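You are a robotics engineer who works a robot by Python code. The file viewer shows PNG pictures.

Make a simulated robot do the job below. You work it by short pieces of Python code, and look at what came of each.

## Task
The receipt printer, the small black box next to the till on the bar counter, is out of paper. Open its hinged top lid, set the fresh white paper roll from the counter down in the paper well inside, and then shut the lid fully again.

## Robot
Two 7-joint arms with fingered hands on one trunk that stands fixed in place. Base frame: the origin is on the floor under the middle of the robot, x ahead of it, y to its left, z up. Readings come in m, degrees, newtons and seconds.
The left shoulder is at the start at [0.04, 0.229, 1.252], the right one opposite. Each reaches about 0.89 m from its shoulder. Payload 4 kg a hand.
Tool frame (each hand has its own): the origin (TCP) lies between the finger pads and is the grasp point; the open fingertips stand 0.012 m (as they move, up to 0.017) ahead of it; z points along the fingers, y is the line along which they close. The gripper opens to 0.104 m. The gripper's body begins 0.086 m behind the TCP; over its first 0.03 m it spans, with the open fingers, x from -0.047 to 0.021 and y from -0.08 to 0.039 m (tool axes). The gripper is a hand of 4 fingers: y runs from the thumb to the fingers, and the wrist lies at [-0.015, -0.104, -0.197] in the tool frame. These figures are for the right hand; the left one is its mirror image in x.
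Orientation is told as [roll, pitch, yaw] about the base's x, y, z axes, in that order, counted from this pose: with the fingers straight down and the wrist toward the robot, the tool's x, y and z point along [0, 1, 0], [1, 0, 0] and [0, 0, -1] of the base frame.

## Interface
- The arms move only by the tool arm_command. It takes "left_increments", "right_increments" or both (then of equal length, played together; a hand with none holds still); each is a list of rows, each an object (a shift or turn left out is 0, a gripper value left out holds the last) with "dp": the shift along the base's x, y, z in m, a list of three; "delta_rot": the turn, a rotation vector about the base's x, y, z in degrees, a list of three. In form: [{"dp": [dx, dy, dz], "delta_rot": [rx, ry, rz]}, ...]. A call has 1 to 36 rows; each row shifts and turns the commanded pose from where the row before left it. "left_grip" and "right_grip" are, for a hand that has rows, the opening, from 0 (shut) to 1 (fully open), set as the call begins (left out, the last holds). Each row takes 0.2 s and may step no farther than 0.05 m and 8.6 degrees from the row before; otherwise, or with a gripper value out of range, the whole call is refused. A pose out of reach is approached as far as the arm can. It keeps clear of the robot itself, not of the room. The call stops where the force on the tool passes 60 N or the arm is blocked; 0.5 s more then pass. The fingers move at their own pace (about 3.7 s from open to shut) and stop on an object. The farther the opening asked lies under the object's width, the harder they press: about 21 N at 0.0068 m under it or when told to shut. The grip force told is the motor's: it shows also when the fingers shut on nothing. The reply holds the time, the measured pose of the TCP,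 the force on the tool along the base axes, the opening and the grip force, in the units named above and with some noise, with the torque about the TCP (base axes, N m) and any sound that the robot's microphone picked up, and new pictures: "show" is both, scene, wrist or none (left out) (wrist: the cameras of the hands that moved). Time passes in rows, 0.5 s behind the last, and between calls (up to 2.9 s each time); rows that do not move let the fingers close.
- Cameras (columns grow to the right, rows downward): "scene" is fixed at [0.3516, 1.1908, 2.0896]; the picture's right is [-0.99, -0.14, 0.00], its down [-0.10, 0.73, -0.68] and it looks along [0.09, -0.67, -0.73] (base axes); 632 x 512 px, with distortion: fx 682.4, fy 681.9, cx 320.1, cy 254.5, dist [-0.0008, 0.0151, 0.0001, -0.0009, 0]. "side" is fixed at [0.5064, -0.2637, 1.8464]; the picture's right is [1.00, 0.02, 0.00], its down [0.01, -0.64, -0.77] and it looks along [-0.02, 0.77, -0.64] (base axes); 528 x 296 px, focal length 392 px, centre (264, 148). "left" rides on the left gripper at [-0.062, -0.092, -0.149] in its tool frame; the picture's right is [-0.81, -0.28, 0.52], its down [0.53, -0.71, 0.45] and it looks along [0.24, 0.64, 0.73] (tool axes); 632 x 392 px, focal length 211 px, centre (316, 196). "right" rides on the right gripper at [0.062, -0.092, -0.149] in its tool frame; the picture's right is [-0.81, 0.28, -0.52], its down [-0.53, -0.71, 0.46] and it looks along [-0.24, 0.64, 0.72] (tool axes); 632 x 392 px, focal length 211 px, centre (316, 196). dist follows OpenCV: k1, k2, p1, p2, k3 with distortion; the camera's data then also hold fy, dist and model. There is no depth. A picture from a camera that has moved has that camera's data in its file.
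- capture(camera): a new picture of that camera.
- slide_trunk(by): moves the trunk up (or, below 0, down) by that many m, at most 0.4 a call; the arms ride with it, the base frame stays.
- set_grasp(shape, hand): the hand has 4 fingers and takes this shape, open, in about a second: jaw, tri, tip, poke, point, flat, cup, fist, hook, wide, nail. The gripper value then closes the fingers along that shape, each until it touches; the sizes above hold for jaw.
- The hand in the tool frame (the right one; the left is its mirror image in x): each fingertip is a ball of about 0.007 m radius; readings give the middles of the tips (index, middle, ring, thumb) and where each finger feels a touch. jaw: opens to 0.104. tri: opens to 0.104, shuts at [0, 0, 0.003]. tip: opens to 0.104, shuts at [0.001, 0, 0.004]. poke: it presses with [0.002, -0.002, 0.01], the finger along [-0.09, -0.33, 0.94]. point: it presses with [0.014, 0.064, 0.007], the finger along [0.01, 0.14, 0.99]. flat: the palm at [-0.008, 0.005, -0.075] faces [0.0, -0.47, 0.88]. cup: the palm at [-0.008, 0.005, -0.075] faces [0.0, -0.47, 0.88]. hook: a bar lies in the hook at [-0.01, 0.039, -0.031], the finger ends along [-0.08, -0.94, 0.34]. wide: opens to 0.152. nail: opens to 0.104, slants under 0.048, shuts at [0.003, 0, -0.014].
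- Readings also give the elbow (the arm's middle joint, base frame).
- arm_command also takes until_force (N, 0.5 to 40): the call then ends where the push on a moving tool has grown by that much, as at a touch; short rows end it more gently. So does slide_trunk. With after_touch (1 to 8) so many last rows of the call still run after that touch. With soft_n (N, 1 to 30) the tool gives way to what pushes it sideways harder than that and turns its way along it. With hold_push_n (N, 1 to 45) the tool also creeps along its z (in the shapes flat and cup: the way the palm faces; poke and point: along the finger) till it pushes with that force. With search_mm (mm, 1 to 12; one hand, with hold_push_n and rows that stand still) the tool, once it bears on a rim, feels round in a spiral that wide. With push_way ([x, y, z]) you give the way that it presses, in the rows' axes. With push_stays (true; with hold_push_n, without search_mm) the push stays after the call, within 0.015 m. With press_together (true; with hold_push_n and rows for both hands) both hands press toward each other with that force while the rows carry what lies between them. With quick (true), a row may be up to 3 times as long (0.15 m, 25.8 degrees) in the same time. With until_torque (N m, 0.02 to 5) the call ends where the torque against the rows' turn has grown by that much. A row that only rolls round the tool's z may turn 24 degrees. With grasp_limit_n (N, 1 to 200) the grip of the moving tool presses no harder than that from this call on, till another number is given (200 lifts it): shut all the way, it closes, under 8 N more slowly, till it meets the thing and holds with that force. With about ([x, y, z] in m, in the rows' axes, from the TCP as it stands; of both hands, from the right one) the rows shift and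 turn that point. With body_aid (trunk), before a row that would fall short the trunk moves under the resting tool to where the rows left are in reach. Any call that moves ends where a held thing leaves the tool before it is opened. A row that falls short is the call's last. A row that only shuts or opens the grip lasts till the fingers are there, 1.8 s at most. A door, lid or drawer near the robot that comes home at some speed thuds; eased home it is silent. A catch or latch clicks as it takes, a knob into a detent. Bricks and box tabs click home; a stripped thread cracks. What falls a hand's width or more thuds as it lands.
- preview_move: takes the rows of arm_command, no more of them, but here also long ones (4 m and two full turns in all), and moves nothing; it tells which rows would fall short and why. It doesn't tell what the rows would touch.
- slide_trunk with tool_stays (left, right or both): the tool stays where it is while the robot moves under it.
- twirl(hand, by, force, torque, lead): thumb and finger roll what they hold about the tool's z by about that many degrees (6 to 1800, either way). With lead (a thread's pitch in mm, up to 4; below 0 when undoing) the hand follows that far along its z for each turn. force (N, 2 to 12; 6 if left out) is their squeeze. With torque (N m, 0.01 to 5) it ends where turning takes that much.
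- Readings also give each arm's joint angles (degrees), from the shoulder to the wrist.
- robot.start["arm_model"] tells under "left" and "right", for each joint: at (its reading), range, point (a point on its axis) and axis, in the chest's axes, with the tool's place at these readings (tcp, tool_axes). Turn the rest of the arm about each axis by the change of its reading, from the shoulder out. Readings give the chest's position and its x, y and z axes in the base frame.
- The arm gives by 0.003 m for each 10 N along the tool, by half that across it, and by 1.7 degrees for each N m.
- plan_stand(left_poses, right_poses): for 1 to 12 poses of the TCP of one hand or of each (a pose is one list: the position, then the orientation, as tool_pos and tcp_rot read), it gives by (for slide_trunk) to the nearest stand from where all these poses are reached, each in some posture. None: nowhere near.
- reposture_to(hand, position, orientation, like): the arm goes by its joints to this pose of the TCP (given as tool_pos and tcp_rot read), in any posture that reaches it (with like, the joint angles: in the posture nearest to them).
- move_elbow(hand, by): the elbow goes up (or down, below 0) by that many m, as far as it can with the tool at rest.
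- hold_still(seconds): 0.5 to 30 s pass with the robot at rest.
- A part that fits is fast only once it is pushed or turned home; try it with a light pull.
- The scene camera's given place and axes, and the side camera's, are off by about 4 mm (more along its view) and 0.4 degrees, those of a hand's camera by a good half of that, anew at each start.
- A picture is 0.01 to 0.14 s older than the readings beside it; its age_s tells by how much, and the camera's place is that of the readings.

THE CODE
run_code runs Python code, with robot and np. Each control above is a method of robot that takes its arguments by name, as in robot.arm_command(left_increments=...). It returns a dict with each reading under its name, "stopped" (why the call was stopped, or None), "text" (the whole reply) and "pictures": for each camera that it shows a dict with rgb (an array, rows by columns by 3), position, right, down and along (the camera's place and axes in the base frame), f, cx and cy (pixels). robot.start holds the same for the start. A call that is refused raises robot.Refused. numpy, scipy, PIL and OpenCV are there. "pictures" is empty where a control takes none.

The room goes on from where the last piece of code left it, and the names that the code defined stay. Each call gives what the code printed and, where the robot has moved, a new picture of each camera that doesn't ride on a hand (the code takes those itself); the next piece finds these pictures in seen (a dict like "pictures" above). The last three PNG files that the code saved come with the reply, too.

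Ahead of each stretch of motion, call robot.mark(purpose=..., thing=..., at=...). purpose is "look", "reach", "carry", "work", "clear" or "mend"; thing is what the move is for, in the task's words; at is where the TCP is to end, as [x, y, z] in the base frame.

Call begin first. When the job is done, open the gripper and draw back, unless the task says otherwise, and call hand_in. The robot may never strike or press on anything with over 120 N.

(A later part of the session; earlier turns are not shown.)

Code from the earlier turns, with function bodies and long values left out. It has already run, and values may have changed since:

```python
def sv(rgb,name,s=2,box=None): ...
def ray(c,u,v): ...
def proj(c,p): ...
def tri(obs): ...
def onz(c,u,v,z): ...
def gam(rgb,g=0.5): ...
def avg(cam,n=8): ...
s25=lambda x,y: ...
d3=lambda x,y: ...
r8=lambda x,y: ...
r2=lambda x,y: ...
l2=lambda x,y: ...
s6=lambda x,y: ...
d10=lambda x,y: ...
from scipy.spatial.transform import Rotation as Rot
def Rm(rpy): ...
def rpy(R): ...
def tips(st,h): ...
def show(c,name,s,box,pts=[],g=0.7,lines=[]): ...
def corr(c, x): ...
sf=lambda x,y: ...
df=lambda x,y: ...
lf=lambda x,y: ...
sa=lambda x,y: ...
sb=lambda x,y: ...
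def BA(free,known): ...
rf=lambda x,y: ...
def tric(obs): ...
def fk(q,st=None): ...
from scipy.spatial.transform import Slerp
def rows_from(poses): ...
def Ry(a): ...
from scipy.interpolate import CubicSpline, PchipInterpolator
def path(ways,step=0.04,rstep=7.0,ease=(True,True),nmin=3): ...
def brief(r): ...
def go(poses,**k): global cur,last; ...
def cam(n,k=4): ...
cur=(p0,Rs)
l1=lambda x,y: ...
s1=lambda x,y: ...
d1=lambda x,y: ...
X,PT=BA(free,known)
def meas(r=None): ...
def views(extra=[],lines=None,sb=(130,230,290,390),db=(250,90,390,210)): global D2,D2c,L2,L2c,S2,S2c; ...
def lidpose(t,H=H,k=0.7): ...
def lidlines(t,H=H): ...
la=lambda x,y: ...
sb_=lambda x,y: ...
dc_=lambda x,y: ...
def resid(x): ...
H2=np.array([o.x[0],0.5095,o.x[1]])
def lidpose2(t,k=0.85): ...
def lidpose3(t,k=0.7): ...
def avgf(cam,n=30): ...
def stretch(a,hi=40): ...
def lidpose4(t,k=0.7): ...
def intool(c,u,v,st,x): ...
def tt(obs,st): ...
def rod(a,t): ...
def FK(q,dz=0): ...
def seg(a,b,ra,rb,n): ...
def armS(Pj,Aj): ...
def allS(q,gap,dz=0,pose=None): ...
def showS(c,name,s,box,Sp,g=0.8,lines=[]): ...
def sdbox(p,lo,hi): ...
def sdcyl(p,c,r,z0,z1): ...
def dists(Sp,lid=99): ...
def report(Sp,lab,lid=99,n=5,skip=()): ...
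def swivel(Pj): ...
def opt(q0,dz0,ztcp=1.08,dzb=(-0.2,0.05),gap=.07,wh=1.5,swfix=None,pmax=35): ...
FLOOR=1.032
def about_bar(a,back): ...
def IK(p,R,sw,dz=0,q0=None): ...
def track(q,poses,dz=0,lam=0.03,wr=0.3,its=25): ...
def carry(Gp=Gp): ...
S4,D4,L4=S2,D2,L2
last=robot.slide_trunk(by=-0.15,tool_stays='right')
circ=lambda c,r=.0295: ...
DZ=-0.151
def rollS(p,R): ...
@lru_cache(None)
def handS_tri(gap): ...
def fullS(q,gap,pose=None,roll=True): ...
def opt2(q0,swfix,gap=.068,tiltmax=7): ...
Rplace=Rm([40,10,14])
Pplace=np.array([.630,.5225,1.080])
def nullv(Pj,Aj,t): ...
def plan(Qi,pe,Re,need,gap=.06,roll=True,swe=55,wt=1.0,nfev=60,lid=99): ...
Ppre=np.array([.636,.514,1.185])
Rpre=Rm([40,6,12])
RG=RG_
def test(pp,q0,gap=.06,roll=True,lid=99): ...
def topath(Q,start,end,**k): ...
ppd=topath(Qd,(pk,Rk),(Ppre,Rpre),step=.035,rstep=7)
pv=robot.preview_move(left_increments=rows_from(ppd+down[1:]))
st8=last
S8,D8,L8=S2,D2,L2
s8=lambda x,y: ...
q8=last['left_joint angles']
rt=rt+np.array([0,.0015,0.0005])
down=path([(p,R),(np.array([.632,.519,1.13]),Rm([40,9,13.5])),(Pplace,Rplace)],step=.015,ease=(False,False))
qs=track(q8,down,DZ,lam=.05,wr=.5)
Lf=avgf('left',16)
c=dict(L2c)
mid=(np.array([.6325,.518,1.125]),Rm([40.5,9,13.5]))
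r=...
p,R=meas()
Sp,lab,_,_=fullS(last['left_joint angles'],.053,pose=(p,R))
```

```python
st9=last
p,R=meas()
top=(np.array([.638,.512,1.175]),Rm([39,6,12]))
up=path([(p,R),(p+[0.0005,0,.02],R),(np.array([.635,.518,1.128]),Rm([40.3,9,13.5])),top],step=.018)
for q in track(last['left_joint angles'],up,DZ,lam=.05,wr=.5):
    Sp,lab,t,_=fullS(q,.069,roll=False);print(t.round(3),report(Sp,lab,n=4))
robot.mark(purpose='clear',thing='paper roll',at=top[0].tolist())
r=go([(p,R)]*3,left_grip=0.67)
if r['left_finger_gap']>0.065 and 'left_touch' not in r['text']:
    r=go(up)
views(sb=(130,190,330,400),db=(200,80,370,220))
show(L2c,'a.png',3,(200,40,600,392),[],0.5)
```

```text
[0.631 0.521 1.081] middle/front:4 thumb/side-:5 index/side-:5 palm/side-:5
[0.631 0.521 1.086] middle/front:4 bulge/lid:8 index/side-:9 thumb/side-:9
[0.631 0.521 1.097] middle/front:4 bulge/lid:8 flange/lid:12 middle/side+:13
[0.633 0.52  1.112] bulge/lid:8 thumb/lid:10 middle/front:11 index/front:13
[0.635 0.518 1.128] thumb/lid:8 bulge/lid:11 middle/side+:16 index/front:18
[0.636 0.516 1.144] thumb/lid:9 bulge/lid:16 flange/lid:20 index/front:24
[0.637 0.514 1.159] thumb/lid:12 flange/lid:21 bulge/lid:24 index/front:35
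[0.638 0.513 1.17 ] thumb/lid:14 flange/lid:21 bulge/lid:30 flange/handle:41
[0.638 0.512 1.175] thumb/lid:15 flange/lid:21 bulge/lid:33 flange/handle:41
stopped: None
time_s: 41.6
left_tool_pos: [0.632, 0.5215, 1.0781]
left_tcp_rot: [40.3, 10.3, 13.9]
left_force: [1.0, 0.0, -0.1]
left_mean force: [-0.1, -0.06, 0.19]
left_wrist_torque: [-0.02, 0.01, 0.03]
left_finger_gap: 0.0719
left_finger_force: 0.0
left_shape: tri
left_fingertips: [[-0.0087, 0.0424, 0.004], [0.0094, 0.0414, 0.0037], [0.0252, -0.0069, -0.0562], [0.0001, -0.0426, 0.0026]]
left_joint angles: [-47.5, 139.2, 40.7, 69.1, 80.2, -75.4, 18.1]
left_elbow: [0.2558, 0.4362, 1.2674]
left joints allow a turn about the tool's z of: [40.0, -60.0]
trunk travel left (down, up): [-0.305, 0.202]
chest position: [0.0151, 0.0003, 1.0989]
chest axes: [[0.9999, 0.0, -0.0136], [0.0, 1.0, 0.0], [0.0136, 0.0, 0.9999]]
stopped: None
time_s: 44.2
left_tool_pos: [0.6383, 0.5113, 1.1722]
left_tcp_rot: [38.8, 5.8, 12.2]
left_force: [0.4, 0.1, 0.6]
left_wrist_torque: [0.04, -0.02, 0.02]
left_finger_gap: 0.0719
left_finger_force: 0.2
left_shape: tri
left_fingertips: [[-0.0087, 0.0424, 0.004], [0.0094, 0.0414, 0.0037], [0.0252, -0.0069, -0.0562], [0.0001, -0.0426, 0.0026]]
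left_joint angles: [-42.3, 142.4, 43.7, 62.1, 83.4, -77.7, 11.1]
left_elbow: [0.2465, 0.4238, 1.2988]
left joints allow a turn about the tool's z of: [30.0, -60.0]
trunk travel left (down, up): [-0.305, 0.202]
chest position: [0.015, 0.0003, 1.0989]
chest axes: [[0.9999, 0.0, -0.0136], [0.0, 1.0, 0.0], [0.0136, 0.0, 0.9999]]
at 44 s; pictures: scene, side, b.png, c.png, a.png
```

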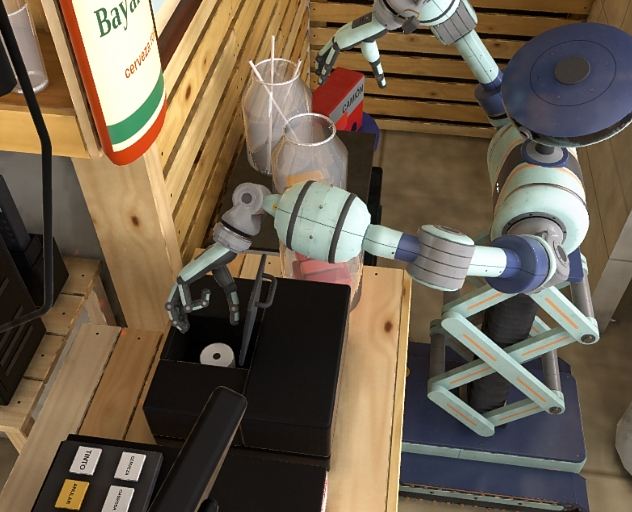

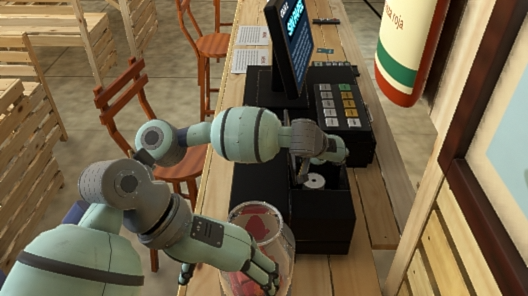

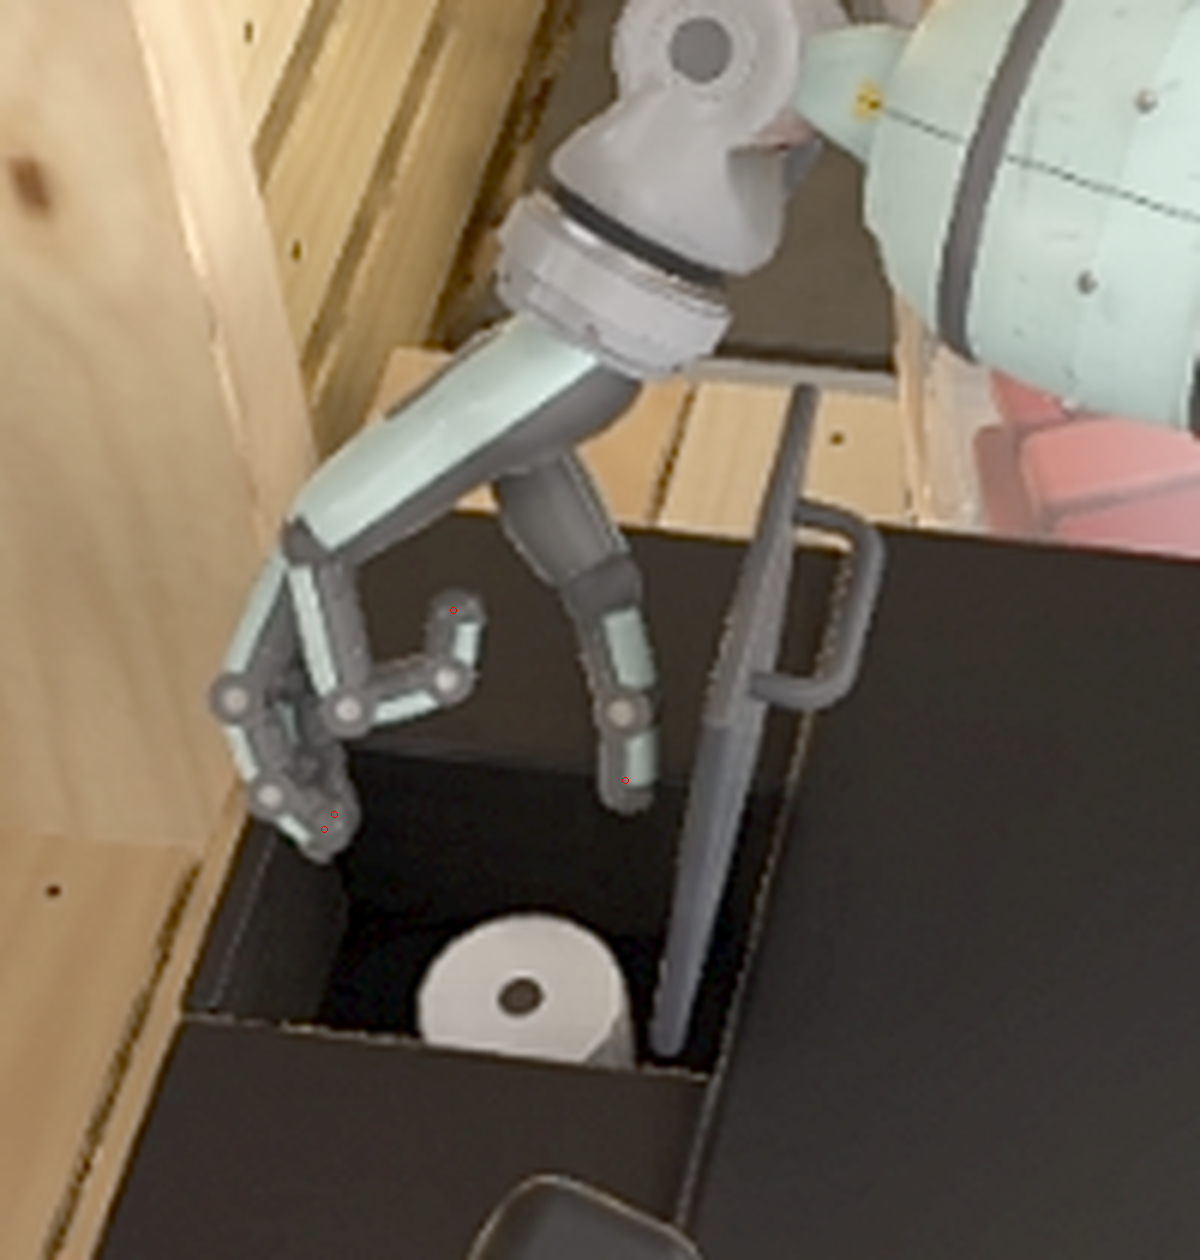

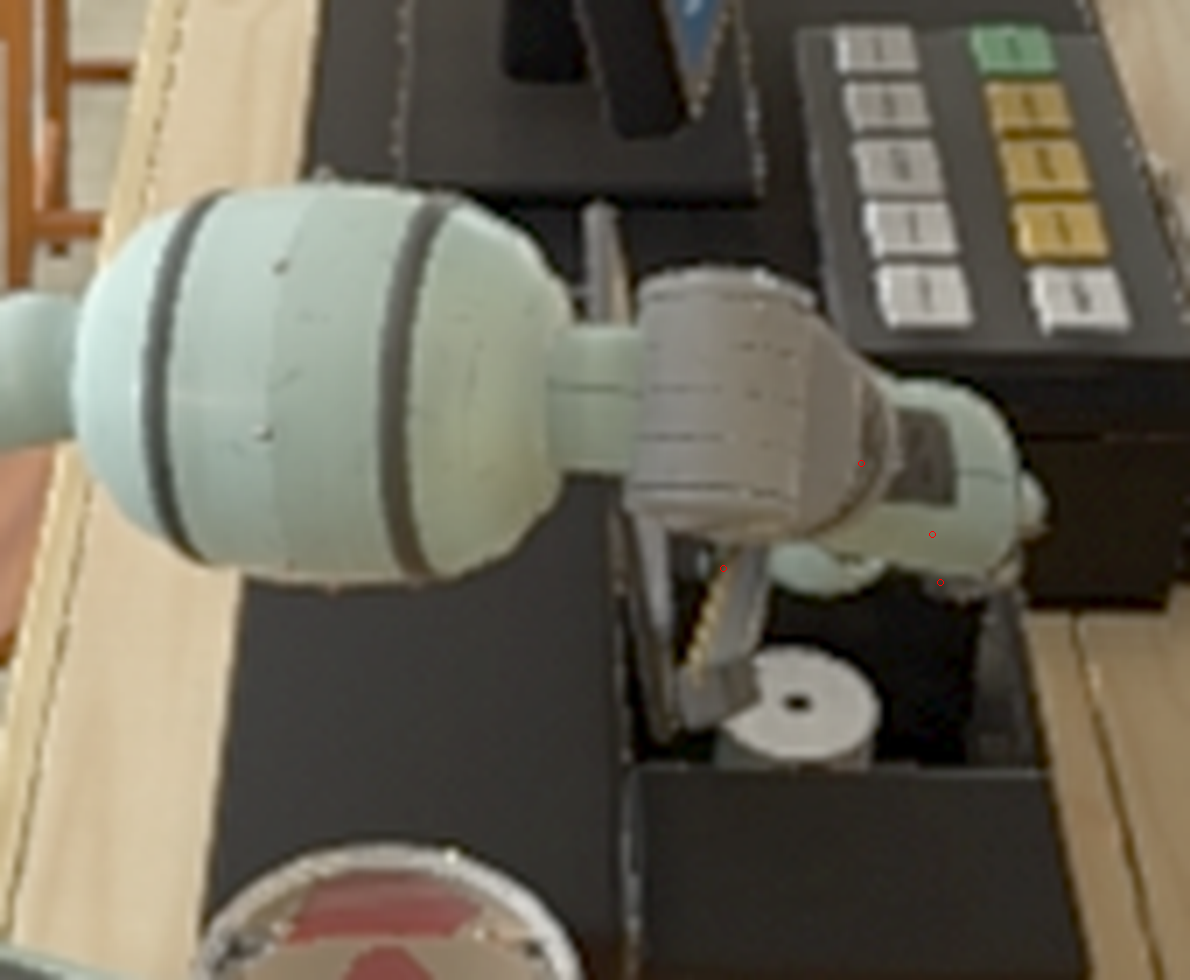

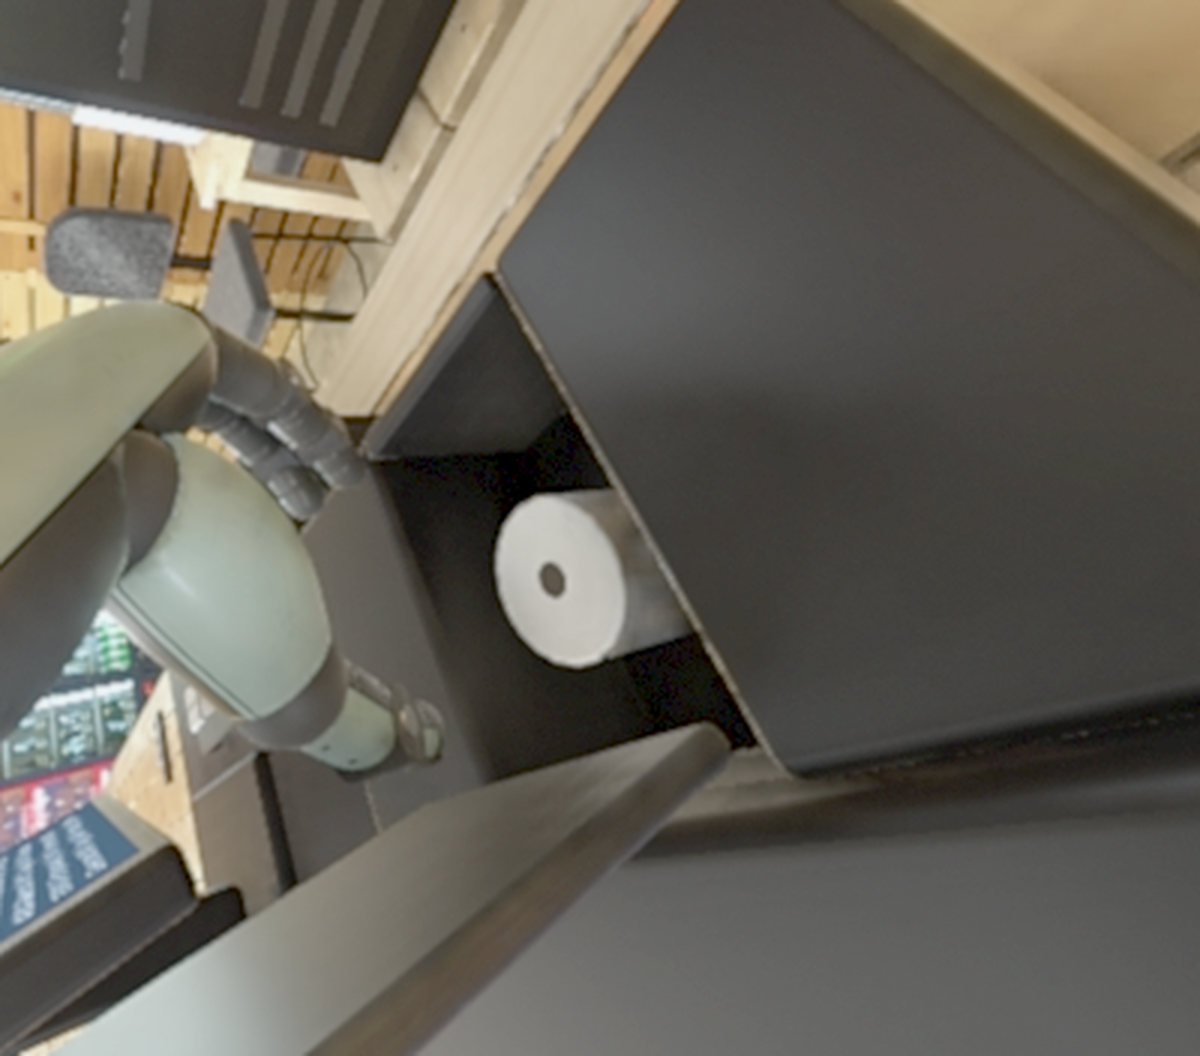

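```python
st10=last;S10,D10,L10=S2,D2,L2
s10=lambda x,y:(S10,130+x/6-.5,190+y/6-.5)
d10_=lambda x,y:(D10,200+x/7-.5,80+y/7-.5)
print('roll top',tric([s10(520,997),d10_(798,704),(L10,200+552/3-.5,40+580/3-.5)]))
s4=lambda x,y:(S4,150+x/6-.5,220+y/6-.5);d4=lambda x,y:(D4,220+x/7-.5,80+y/7-.5);l4=lambda x,y:(L4,200+x/4-.5,100+y/4-.5)
# bar axis runs along y: intersect the rays in the xz plane
A=[];b=[]
for c,u,v in [s4(740,430),d4(391,350),l4(520,573)]:
    o,d=ray(corr(c,X[c['name']]),u,v);n=np.array([d[2],-d[0]]);n/=np.linalg.norm(n);A.append(n);b.append(n@o[[0,2]])
xz=np.linalg.lstsq(np.array(A),np.array(b),rcond=None)[0];print('bar',xz,np.array(A)@xz-b)
barc=np.array([0.7005,0.511,1.155]);print(H2+Ry(99)@(barc-H2))
bar99=H2+Ry(99)@(barc-H2)
bt2=np.array([0,0,-0.003])
def closepose(t,p1=-78,p0_=-15):
    R=Rm([0,p0_+(p1-p0_)*t/99,0]);return (H2+Ry(t)@(barc-H2)-R@bt2,R)
Ph,Rh=closepose(99);Phpre=Ph-0.035*Rh[:,2]
via=[np.array(last['left_joint angles'])]
for p,r_,sw,qg in[([.635,.49,1.29],[25,-20,5],60,[-25,141,40,70,90,-55,15]),([.58,.5,1.36],[10,-55,0],58,[0,141,10,90,105,-15,10]),([.5,.51,1.34],[0,-72,0],58,[20,141,-30,110,115,25,0]),(Phpre,[0,-78,0],52,[15,138,-40,120,120,50,0])]:
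    q,e,s=IK(np.array(p),Rm(r_),sw,DZ,qg);via.append(q);print(q.round(0),round(e,1),round(s))
N=17
Qi=PchipInterpolator(np.linspace(0,1,len(via)),np.array(via))(np.linspace(0,1,N))
need=np.r_[.014,.017,.02,[.024]*(N-5),.022,.018]
RG_=RG.copy();RG[1,1]=149
Qe,c=plan(Qi,Phpre,Rh,need,gap=.05,roll=False,swe=52,wt=0,nfev=50);print(c);RG=RG_
for q in Qe:
    Sp,lab,t,R=fullS(q,.05,roll=False);print(t.round(3),rpy(R).round(0),q.round(0),round(swivel(FK(q,DZ)[0])),report(Sp,lab,n=2))
ppe=topath(Qe,meas(),(Phpre,Rh),step=.035,rstep=7.5)
test(ppe,last['left_joint angles'],.05,False)
arc=[closepose(t) for t in np.linspace(99,0,16)]
for lam,wr in((.02,.4),(.05,.5),(.1,1)):
    qs=track(last['left_joint angles'],ppe+arc,DZ,lam=lam,wr=wr);print([q.round(0).tolist() for q in qs[-16::5]],np.abs(np.diff(qs[-16:],axis=0)).max())
print(robot.preview_move(left_increments=rows_from(ppe+arc[::3]))['text'])
```

```text
roll top (array([0.6326, 0.5225, 1.0884]), [0.0005, 0.0001, 0.0005])
bar [0.5229502  1.26925628] [-1.39264517e-04  1.45837505e-04  2.58799250e-05]
[0.52257463 0.511      1.26971624]
[-20. 140.  31.  73.  92. -54.  21.] 0.0 60
[ 10. 137.  -3.  96.  48.  -9.  82.] 0.0 58
[ 27. 138. -29. 111. 120.  28.  11.] 0.0 58
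[ 25. 136. -39. 119. 121.  48.   4.] 0.0 52
173.53681021823877
[0.637 0.512 1.172] [39.  6. 12.] [-42. 142.  44.  62.  83. -78.  11.] 61 flange/lid:19 thumb/lid:22
[0.643 0.51  1.199] [43. -3. 12.] [-38. 142.  41.  68.  76. -74.  19.] 59 flange/lid:19 thumb/lid:30
[0.648 0.509 1.226] [ 46. -11.  10.] [-34. 142.  38.  74.  69. -71.  26.] 57 flange/lid:22 thumb/lid:35
[0.651 0.508 1.252] [ 50. -19.   6.] [-30. 140.  36.  80.  61. -66.  31.] 58 flange/lid:24 thumb/lid:35
[0.652 0.509 1.275] [ 53. -25.  -1.] [-27. 137.  35.  85.  54. -61.  35.] 60 flange/lid:24 thumb/lid:30
[0.651 0.509 1.296] [ 56. -29. -10.] [-23. 133.  34.  89.  48. -54.  35.] 64 flange/lid:24 thumb/lid:25
[0.646 0.51  1.314] [ 59. -32. -19.] [-18. 128.  32.  91.  44. -45.  33.] 69 thumb/lid:24 flange/lid:32
[0.636 0.511 1.328] [ 61. -35. -28.] [-13. 123.  30.  93.  44. -36.  29.] 75 thumb/lid:24 thumb/handle:40
[0.623 0.512 1.34 ] [ 63. -37. -36.] [ -8. 119.  27.  94.  48. -27.  23.] 79 thumb/lid:26 thumb/handle:43
[0.607 0.512 1.348] [ 62. -40. -42.] [ -0. 117.  20.  94.  56. -19.  18.] 82 thumb/lid:30 thumb/handle:47
[0.588 0.511 1.353] [ 60. -44. -44.] [  8. 118.  12.  95.  66. -13.  13.] 82 thumb/lid:29 thumb/handle:45
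[0.567 0.511 1.354] [ 55. -48. -44.] [ 15. 120.   2.  97.  77.  -7.  11.] 80 thumb/lid:27 thumb/handle:42
[0.546 0.511 1.351] [ 49. -52. -41.] [ 22. 123.  -7. 100.  88.  -1.   8.] 76 thumb/lid:25 thumb/handle:38
[0.525 0.511 1.342] [ 42. -57. -37.] [ 28. 127. -17. 104.  98.   6.   6.] 73 thumb/lid:30 thumb/handle:31
[0.508 0.511 1.327] [ 35. -63. -32.] [ 32. 129. -25. 108. 107.  14.   2.] 70 thumb/handle:23 thumb/lid:39
[0.498 0.511 1.304] [ 24. -71. -23.] [ 35. 129. -33. 114. 115.  25.  -2.] 68 thumb/handle:22 index/lid:45
[0.491 0.511 1.276] [  0. -78.  -0.] [ 36. 126. -39. 119. 122.  37.  -6.] 66 middle/handle:31 index/handle:31
20 [ 12.  59.  41. 119.  58. -36.  11.] maxstep 13.0 err 0.0 sw 149 clear 0.02
20 [ 11.  60.  42. 119.  58. -35.  12.] maxstep 13.0 err 0.0 sw 148 clear 0.021
20 [ 12.  59.  42. 119.  58. -35.  12.] maxstep 13.0 err 0.0 sw 148 clear 0.021
20 [ 10.  60.  42. 119.  57. -34.  13.] maxstep 13.0 err 0.0 sw 146 clear 0.021
[[16.0, 60.0, 33.0, 115.0, 54.0, -31.0, 13.0], [58.0, 74.0, -13.0, 98.0, 62.0, -43.0, 16.0], [81.0, 58.0, -28.0, 76.0, 61.0, -66.0, 3.0], [91.0, 47.0, -37.0, 53.0, 58.0, -79.0, -6.0]] 16.077930559805463
[[15.0, 61.0, 33.0, 115.0, 53.0, -30.0, 14.0], [57.0, 73.0, -13.0, 98.0, 62.0, -44.0, 16.0], [81.0, 57.0, -28.0, 76.0, 60.0, -67.0, 2.0], [91.0, 47.0, -37.0, 54.0, 58.0, -79.0, -6.0]] 15.88255619657567
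[[15.0, 61.0, 33.0, 115.0, 53.0, -30.0, 15.0], [57.0, 73.0, -13.0, 98.0, 62.0, -44.0, 16.0], [81.0, 57.0, -27.0, 76.0, 60.0, -67.0, 2.0], [91.0, 47.0, -36.0, 53.0, 58.0, -79.0, -6.0]] 17.136949808606218
every row is in reach
left fingertips at the last pose, as now bent (base frame): [[0.743, 0.504, 1.159], [0.743, 0.522, 1.159], [0.68, 0.538, 1.204], [0.661, 0.513, 1.138]]
at 44 s; pictures: scene, side
```

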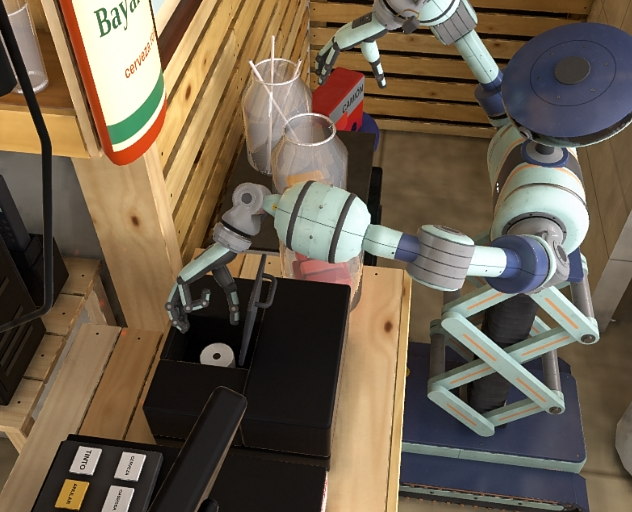

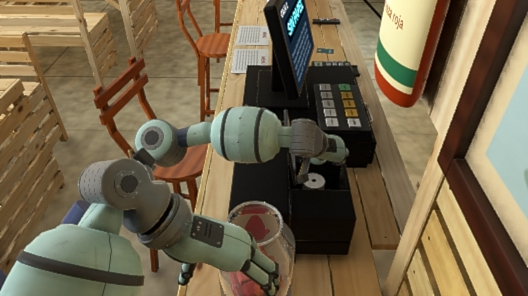

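```python
p10,R10=meas();q10=last['left_joint angles']
def over(p1,a,b):
    Ph,Rh=closepose(99,p1);Phpre=Ph-0.033*Rh[:,2]
    sl=Slerp([0,1],Rot.from_matrix([R10,Rh]))
    f=lambda s,w:Rot.from_rotvec([0,0,np.radians(a*w)]).as_matrix()@sl(s**b).as_matrix()
    return path([(p10,R10),(np.array([.655,.511,1.27]),f(.27,.5)),(np.array([.637,.511,1.345]),f(.5,1)),(np.array([.565,.511,1.368]),f(.72,1)),(np.array([.5,.511,1.335]),f(.9,.5)),(Phpre,Rh)],step=.035,rstep=7.5)
for p1 in(-66,-78):
  for a in(-10,0,10,20):
    for b in(1,):
        pp=over(p1,a,b);arc=[closepose(t,p1) for t in np.linspace(99,0,16)];s=''
        for lam,wr in((.02,.4),(.05,.5),(.1,1)):
            qs=np.array(track(q10,pp+arc,DZ,lam=lam,wr=wr))
            cl=min(dists(fullS(q,.05,roll=False)[0])[1].min() for q in qs[2:len(pp)])
            print(p1,a,b,qs[len(pp)-1].round(0),qs[-1].round(0),'travel',np.abs(np.diff(qs,axis=0)).sum().round(0),'max',np.abs(np.diff(qs,axis=0)).max().round(0),'cl',round(cl,3))
```

```text
-66 -10 1 [-18.  77.  62. 115.  64. -35.  24.] [-49. 129.  54.  53. 114. -50.  -4.] travel 587.0 max 10.0 cl 0.019
-66 -10 1 [-19.  77.  63. 115.  64. -35.  24.] [-49. 129.  55.  53. 114. -50.  -4.] travel 587.0 max 10.0 cl 0.019
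-66 -10 1 [-19.  77.  63. 115.  64. -35.  24.] [-49. 129.  55.  54. 113. -51.  -4.] travel 586.0 max 10.0 cl 0.019
-66 0 1 [-12.  76.  58. 115.  64. -37.  23.] [-47. 130.  50.  53. 117. -49.  -5.] travel 548.0 max 10.0 cl 0.021
-66 0 1 [-12.  76.  58. 115.  64. -36.  23.] [-48. 130.  51.  53. 117. -49.  -5.] travel 547.0 max 10.0 cl 0.021
-66 0 1 [-13.  76.  58. 115.  64. -36.  23.] [-48. 129.  52.  54. 116. -49.  -4.] travel 546.0 max 10.0 cl 0.021
-66 10 1 [ -6.  75.  53. 115.  64. -38.  21.] [-46. 131.  47.  53. 120. -48.  -6.] travel 591.0 max 11.0 cl 0.023
-66 10 1 [ -7.  75.  53. 115.  64. -38.  21.] [-46. 130.  47.  53. 120. -48.  -5.] travel 588.0 max 11.0 cl 0.023
-66 10 1 [ -7.  75.  54. 115.  64. -38.  22.] [-47. 130.  48.  54. 119. -48.  -5.] travel 583.0 max 11.0 cl 0.023
-66 20 1 [  0.  74.  49. 115.  64. -40.  20.] [-45. 131.  43.  53. 123. -47.  -6.] travel 665.0 max 11.0 cl 0.025
-66 20 1 [ -1.  74.  49. 115.  64. -40.  20.] [-45. 131.  44.  53. 122. -47.  -6.] travel 659.0 max 11.0 cl 0.025
-66 20 1 [ -2.  74.  50. 115.  64. -40.  20.] [-45. 131.  45.  54. 121. -47.  -6.] travel 651.0 max 11.0 cl 0.025
-78 -10 1 [-17.  70.  56. 119.  46. -21.  35.] [-46. 130.  47.  53. 120. -48.  -5.] travel 717.0 max 13.0 cl 0.016
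-78 -10 1 [-16.  70.  56. 119.  46. -21.  34.] [-46. 131.  47.  54. 120. -48.  -6.] travel 718.0 max 13.0 cl 0.017
-78 -10 1 [-16.  70.  56. 119.  46. -21.  34.] [-46. 131.  46.  54. 120. -48.  -6.] travel 719.0 max 13.0 cl 0.017
-78 0 1 [-13.  70.  54. 119.  48. -22.  32.] [-45. 131.  45.  53. 122. -47.  -6.] travel 676.0 max 11.0 cl 0.018
-78 0 1 [-13.  70.  54. 119.  48. -22.  32.] [-45. 131.  45.  54. 122. -47.  -6.] travel 677.0 max 11.0 cl 0.018
-78 0 1 [-14.  70.  54. 119.  48. -22.  32.] [-45. 131.  45.  54. 121. -47.  -6.] travel 677.0 max 11.0 cl 0.018
-78 10 1 [-11.  69.  52. 119.  49. -23.  30.] [-45. 131.  43.  53. 124. -47.  -7.] travel 709.0 max 11.0 cl 0.02
-78 10 1 [-11.  69.  52. 119.  49. -23.  30.] [-45. 131.  44.  54. 123. -47.  -6.] travel 707.0 max 11.0 cl 0.02
-78 10 1 [-12.  69.  53. 119.  48. -23.  31.] [-45. 131.  44.  54. 122. -47.  -6.] travel 702.0 max 11.0 cl 0.02
-78 20 1 [ -7.  68.  50. 119.  51. -25.  27.] [-44. 132.  41.  53. 126. -46.  -7.] travel 790.0 max 12.0 cl 0.022
-78 20 1 [ -8.  68.  50. 119.  50. -24.  28.] [-44. 132.  42.  54. 125. -46.  -7.] travel 779.0 max 11.0 cl 0.022
-78 20 1 [ -9.  68.  51. 119.  50. -24.  29.] [-45. 131.  43.  54. 123. -47.  -6.] travel 767.0 max 11.0 cl 0.022
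at 44 s; pictures: none, as the robot has not moved
```

```python
P1=-72
Ph,Rh=closepose(99,P1);sl=Slerp([0,1],Rot.from_matrix([R10,Rh]))
f=lambda s,w:Rot.from_rotvec([0,0,np.radians(4*w)]).as_matrix()@sl(s).as_matrix()
Phpre=Ph-0.026*Rh[:,2]
pp=path([(p10,R10),(np.array([.655,.511,1.27]),f(.27,.5)),(np.array([.635,.511,1.343]),f(.5,1)),(np.array([.565,.511,1.36]),f(.72,1)),(np.array([.502,.511,1.33]),f(.9,.5)),(np.array([.493,.511,1.295]),f(.98,0)),(Phpre,Rh)],step=.033,rstep=7.5)
tt_=np.linspace(99,0,16);arc=[closepose(t,P1) for t in tt_]
qs=track(q10,pp+arc,DZ,lam=.05,wr=.5);mins=[]
for i,q in enumerate(qs):
    g=round(max(.031,.072-.0056*i),3);lid=99 if i<len(pp) else tt_[i-len(pp)]
    Sp,lab,t,_=fullS(q,g,roll=False)
    if i<len(pp): mins.append(dists(Sp)[1].min())
    elif i%3==0 or i==len(pp): print(round(lid),report(Sp,lab,lid,n=3,skip=('handle',)),'|',report(Sp[41:],lab[41:],lid,n=2))
print(np.round(mins,3))
pv=robot.preview_move(left_increments=rows_from(pp+arc[::3]));print(pv['text'])
if min(mins)>0.012 and 'every row is in reach' in pv['text']:
    robot.mark(purpose='reach',thing='printer lid handle',at=Ph.tolist())
    r=go(pp,left_grip=0.3)
    views(extra=[bar99],lines=lidlines(99,H2),sb=(150,220,330,390),db=(220,80,370,210));print(Phpre)
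```

```text
99 index/lid:2 middle/lid:2 thumb/lid:23 | 
86 index/lid:3 middle/lid:4 thumb/lid:20 | 
66 index/lid:7 middle/lid:7 thumb/lid:17 | 
46 index/lid:10 middle/lid:10 thumb/lid:13 | 
26 thumb/lid:10 index/lid:13 middle/lid:13 | 
7 thumb/lid:6 middle/lid:17 index/lid:17 | 
[0.013 0.021 0.021 0.031 0.042 0.044 0.052 0.055 0.048 0.041 0.038 0.037
 0.035 0.025 0.023 0.018]
every row is in reach
left fingertips at the last pose, as now bent (base frame): [[0.743, 0.504, 1.159], [0.743, 0.522, 1.159], [0.68, 0.538, 1.204], [0.661, 0.513, 1.138]]
stopped: None
time_s: 48.2
left_tool_pos: [0.5015, 0.5136, 1.2783]
left_tcp_rot: [0.4, -71.8, -0.1]
left_force: [0.1, 0.0, 0.4]
left_wrist_torque: [0.01, -0.01, 0.01]
left_finger_gap: 0.0299
left_finger_force: 0.0
left_shape: tri
left_fingertips: [[-0.0095, 0.0235, 0.0038], [0.0093, 0.023, 0.0044], [0.0252, -0.0069, -0.0562], [-0.0004, -0.0243, 0.0036]]
left_joint angles: [-14.5, 73.5, 56.4, 116.5, 56.2, -28.2, 27.2]
left_elbow: [0.0392, 0.565, 1.0267]
left joints allow a turn about the tool's z of: [0.0, -140.0]
trunk travel left (down, up): [-0.305, 0.202]
chest position: [0.0148, 0.0004, 1.0994]
chest axes: [[0.9999, 0.0, -0.0134], [0.0, 1.0, -0.0001], [0.0134, 0.0001, 0.9999]]
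[0.50070033 0.511      1.27682363]
at 48 s; pictures: scene, side, a.png, b.png, c.png
```

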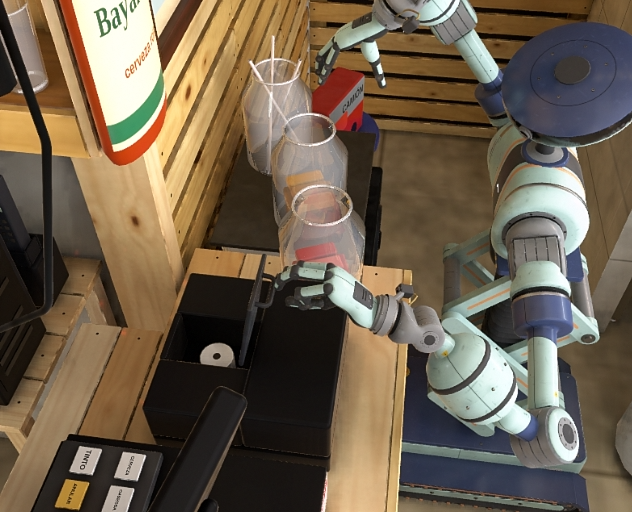

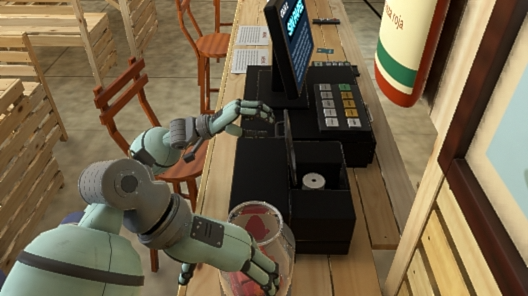

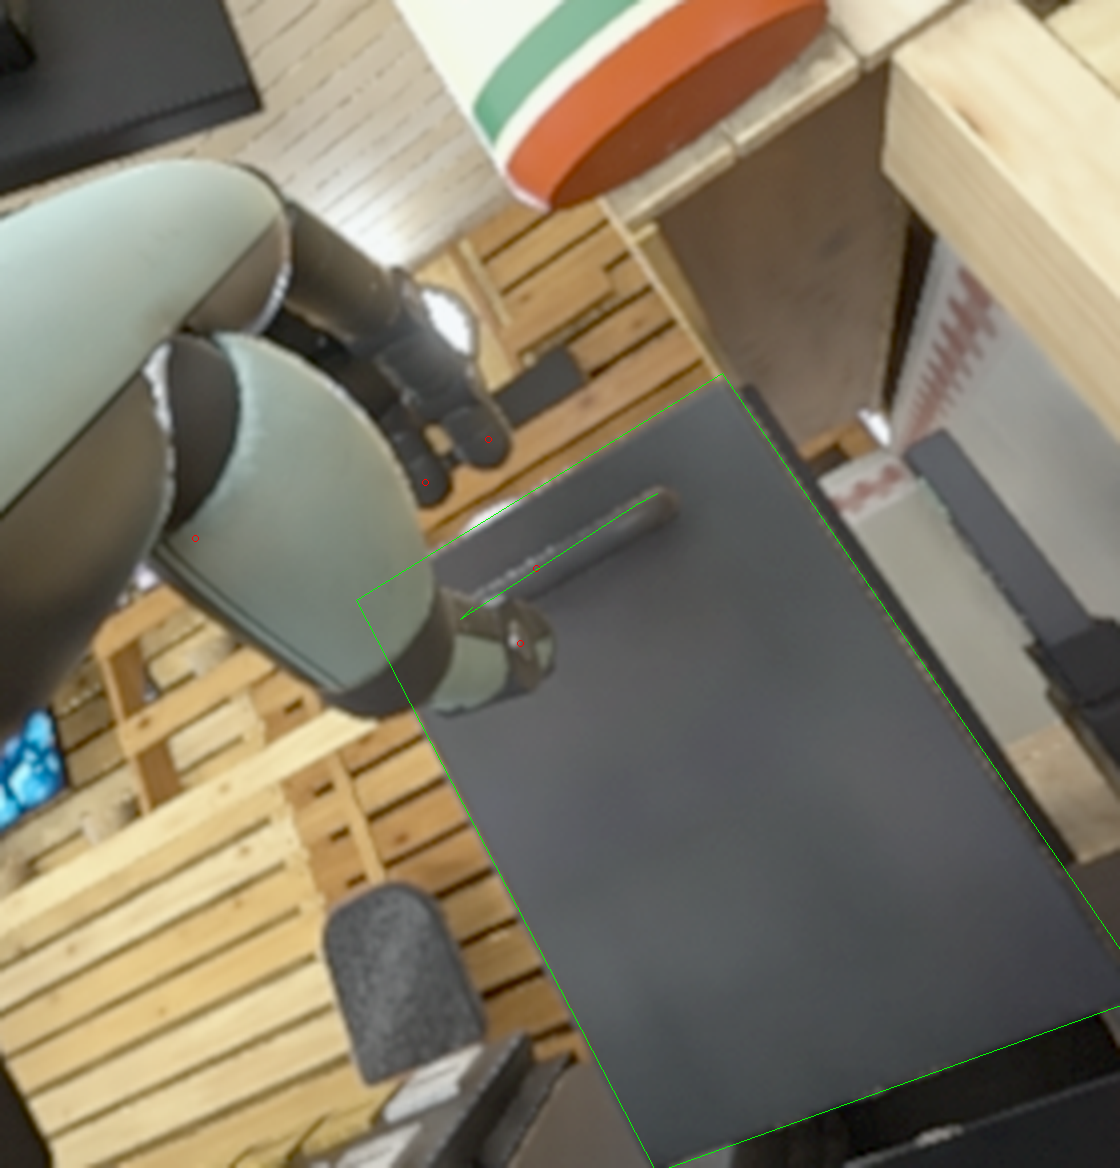

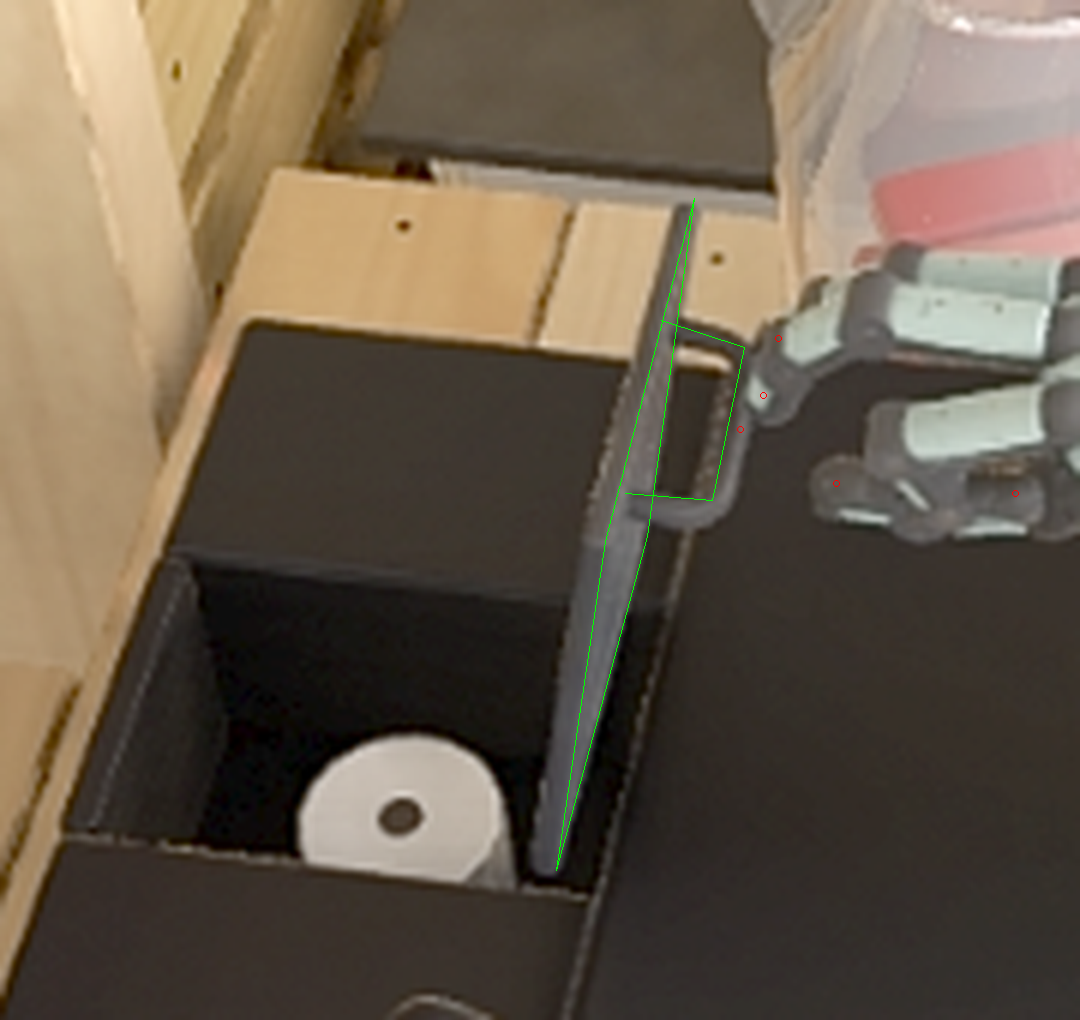

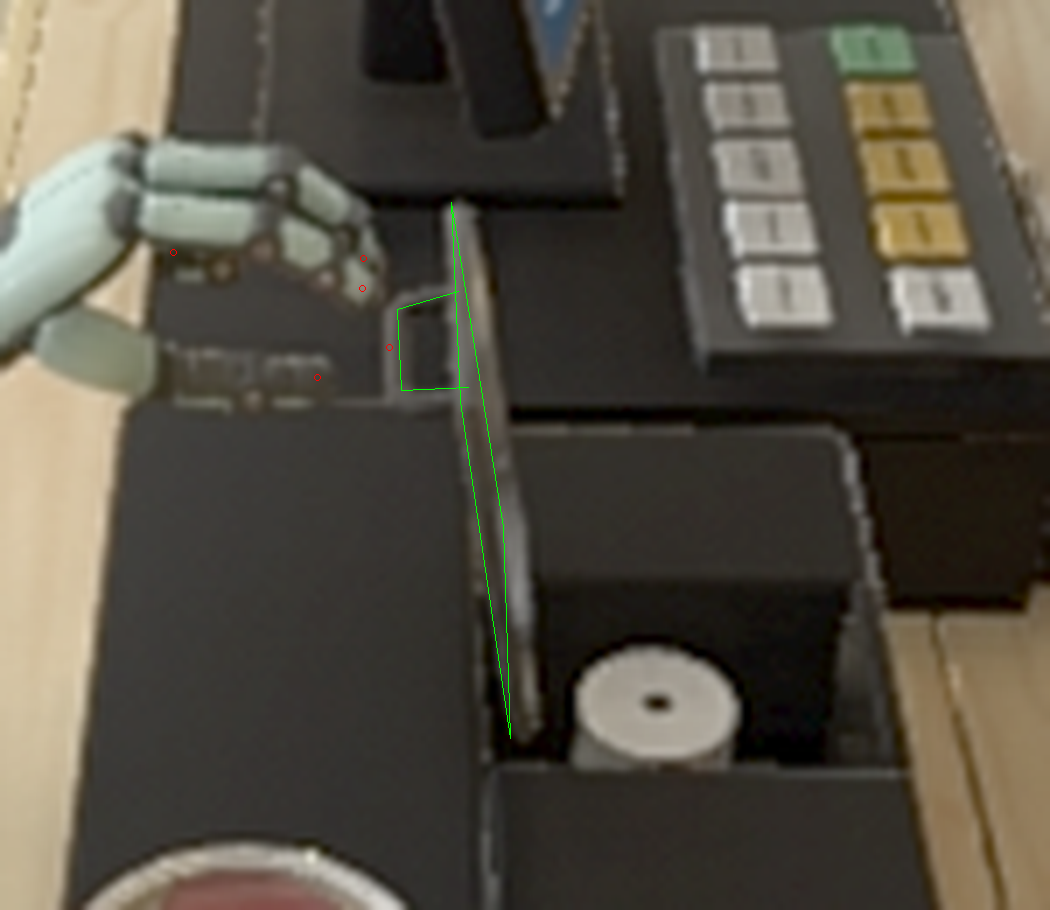

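```python
bt2=np.array([0,0,-0.002])
Ph,Rh=closepose(99,P1)
r=go(path([meas(),(Ph,Rh)],step=.014),left_grip=0.24)
if r['stopped'] is None and np.linalg.norm(meas()[0]-Ph)<0.003:
    r=go([cur]*4,left_grip=0.0,grasp_limit_n=12)
views(extra=[bar99],lines=lidlines(99,H2),sb=(150,220,330,390),db=(220,80,370,210));print(Ph)
```

```text
stopped: None
time_s: 49.3
left_tool_pos: [0.5234, 0.5102, 1.2691]
left_tcp_rot: [-0.8, -72.2, 0.4]
left_force: [-0.5, 0.0, 0.7]
left_wrist_torque: [0.02, 0.0, 0.0]
left_finger_gap: 0.0244
left_finger_force: 0.1
left_shape: tri
left_fingertips: [[-0.0087, 0.0193, 0.004], [0.0085, 0.0186, 0.0038], [0.0247, -0.0072, -0.0556], [0.0008, -0.02, 0.0033]]
left_joint angles: [-12.6, 75.5, 49.9, 114.5, 49.5, -24.0, 33.7]
left_elbow: [0.0457, 0.5681, 1.033]
left joints allow a turn about the tool's z of: [0.0, -130.0]
trunk travel left (down, up): [-0.305, 0.202]
chest position: [0.0148, 0.0003, 1.0994]
chest axes: [[0.9999, 0.0, -0.0134], [0.0, 1.0, 0.0], [0.0134, 0.0, 0.9999]]
stopped: None
time_s: 51.2
left_tool_pos: [0.5237, 0.5101, 1.2688]
left_tcp_rot: [-0.8, -72.2, 0.4]
left_force: [1.1, -0.1, -0.2]
left_mean force: [0.57, 0.0, 0.23]
left_wrist_torque: [0.03, 0.0, -0.04]
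left_finger_gap: 0.0042
left_finger_force: 12.0
left_shape: tri
left_fingertips: [[-0.0082, 0.0087, 0.0044], [0.009, 0.0078, 0.0037], [0.0255, -0.0074, -0.0611], [0.0003, -0.0107, 0.0027]]
left_touch: [[-0.0081, 0.0031, 0.0032], [0.0091, 0.0025, 0.004], -, [0.0007, -0.0049, 0.0012]]
left_joint angles: [-12.6, 75.5, 49.9, 114.5, 49.5, -24.0, 33.7]
left_elbow: [0.0457, 0.5681, 1.033]
left joints allow a turn about the tool's z of: [0.0, -130.0]
trunk travel left (down, up): [-0.305, 0.202]
chest position: [0.015, 0.0002, 1.0994]
chest axes: [[0.9999, 0.0, -0.0136], [0.0, 1.0, 0.0001], [0.0136, -0.0001, 0.9999]]
[0.52447675 0.511      1.26909821]
at 51 s; pictures: scene, side, a.png, b.png, c.png
```

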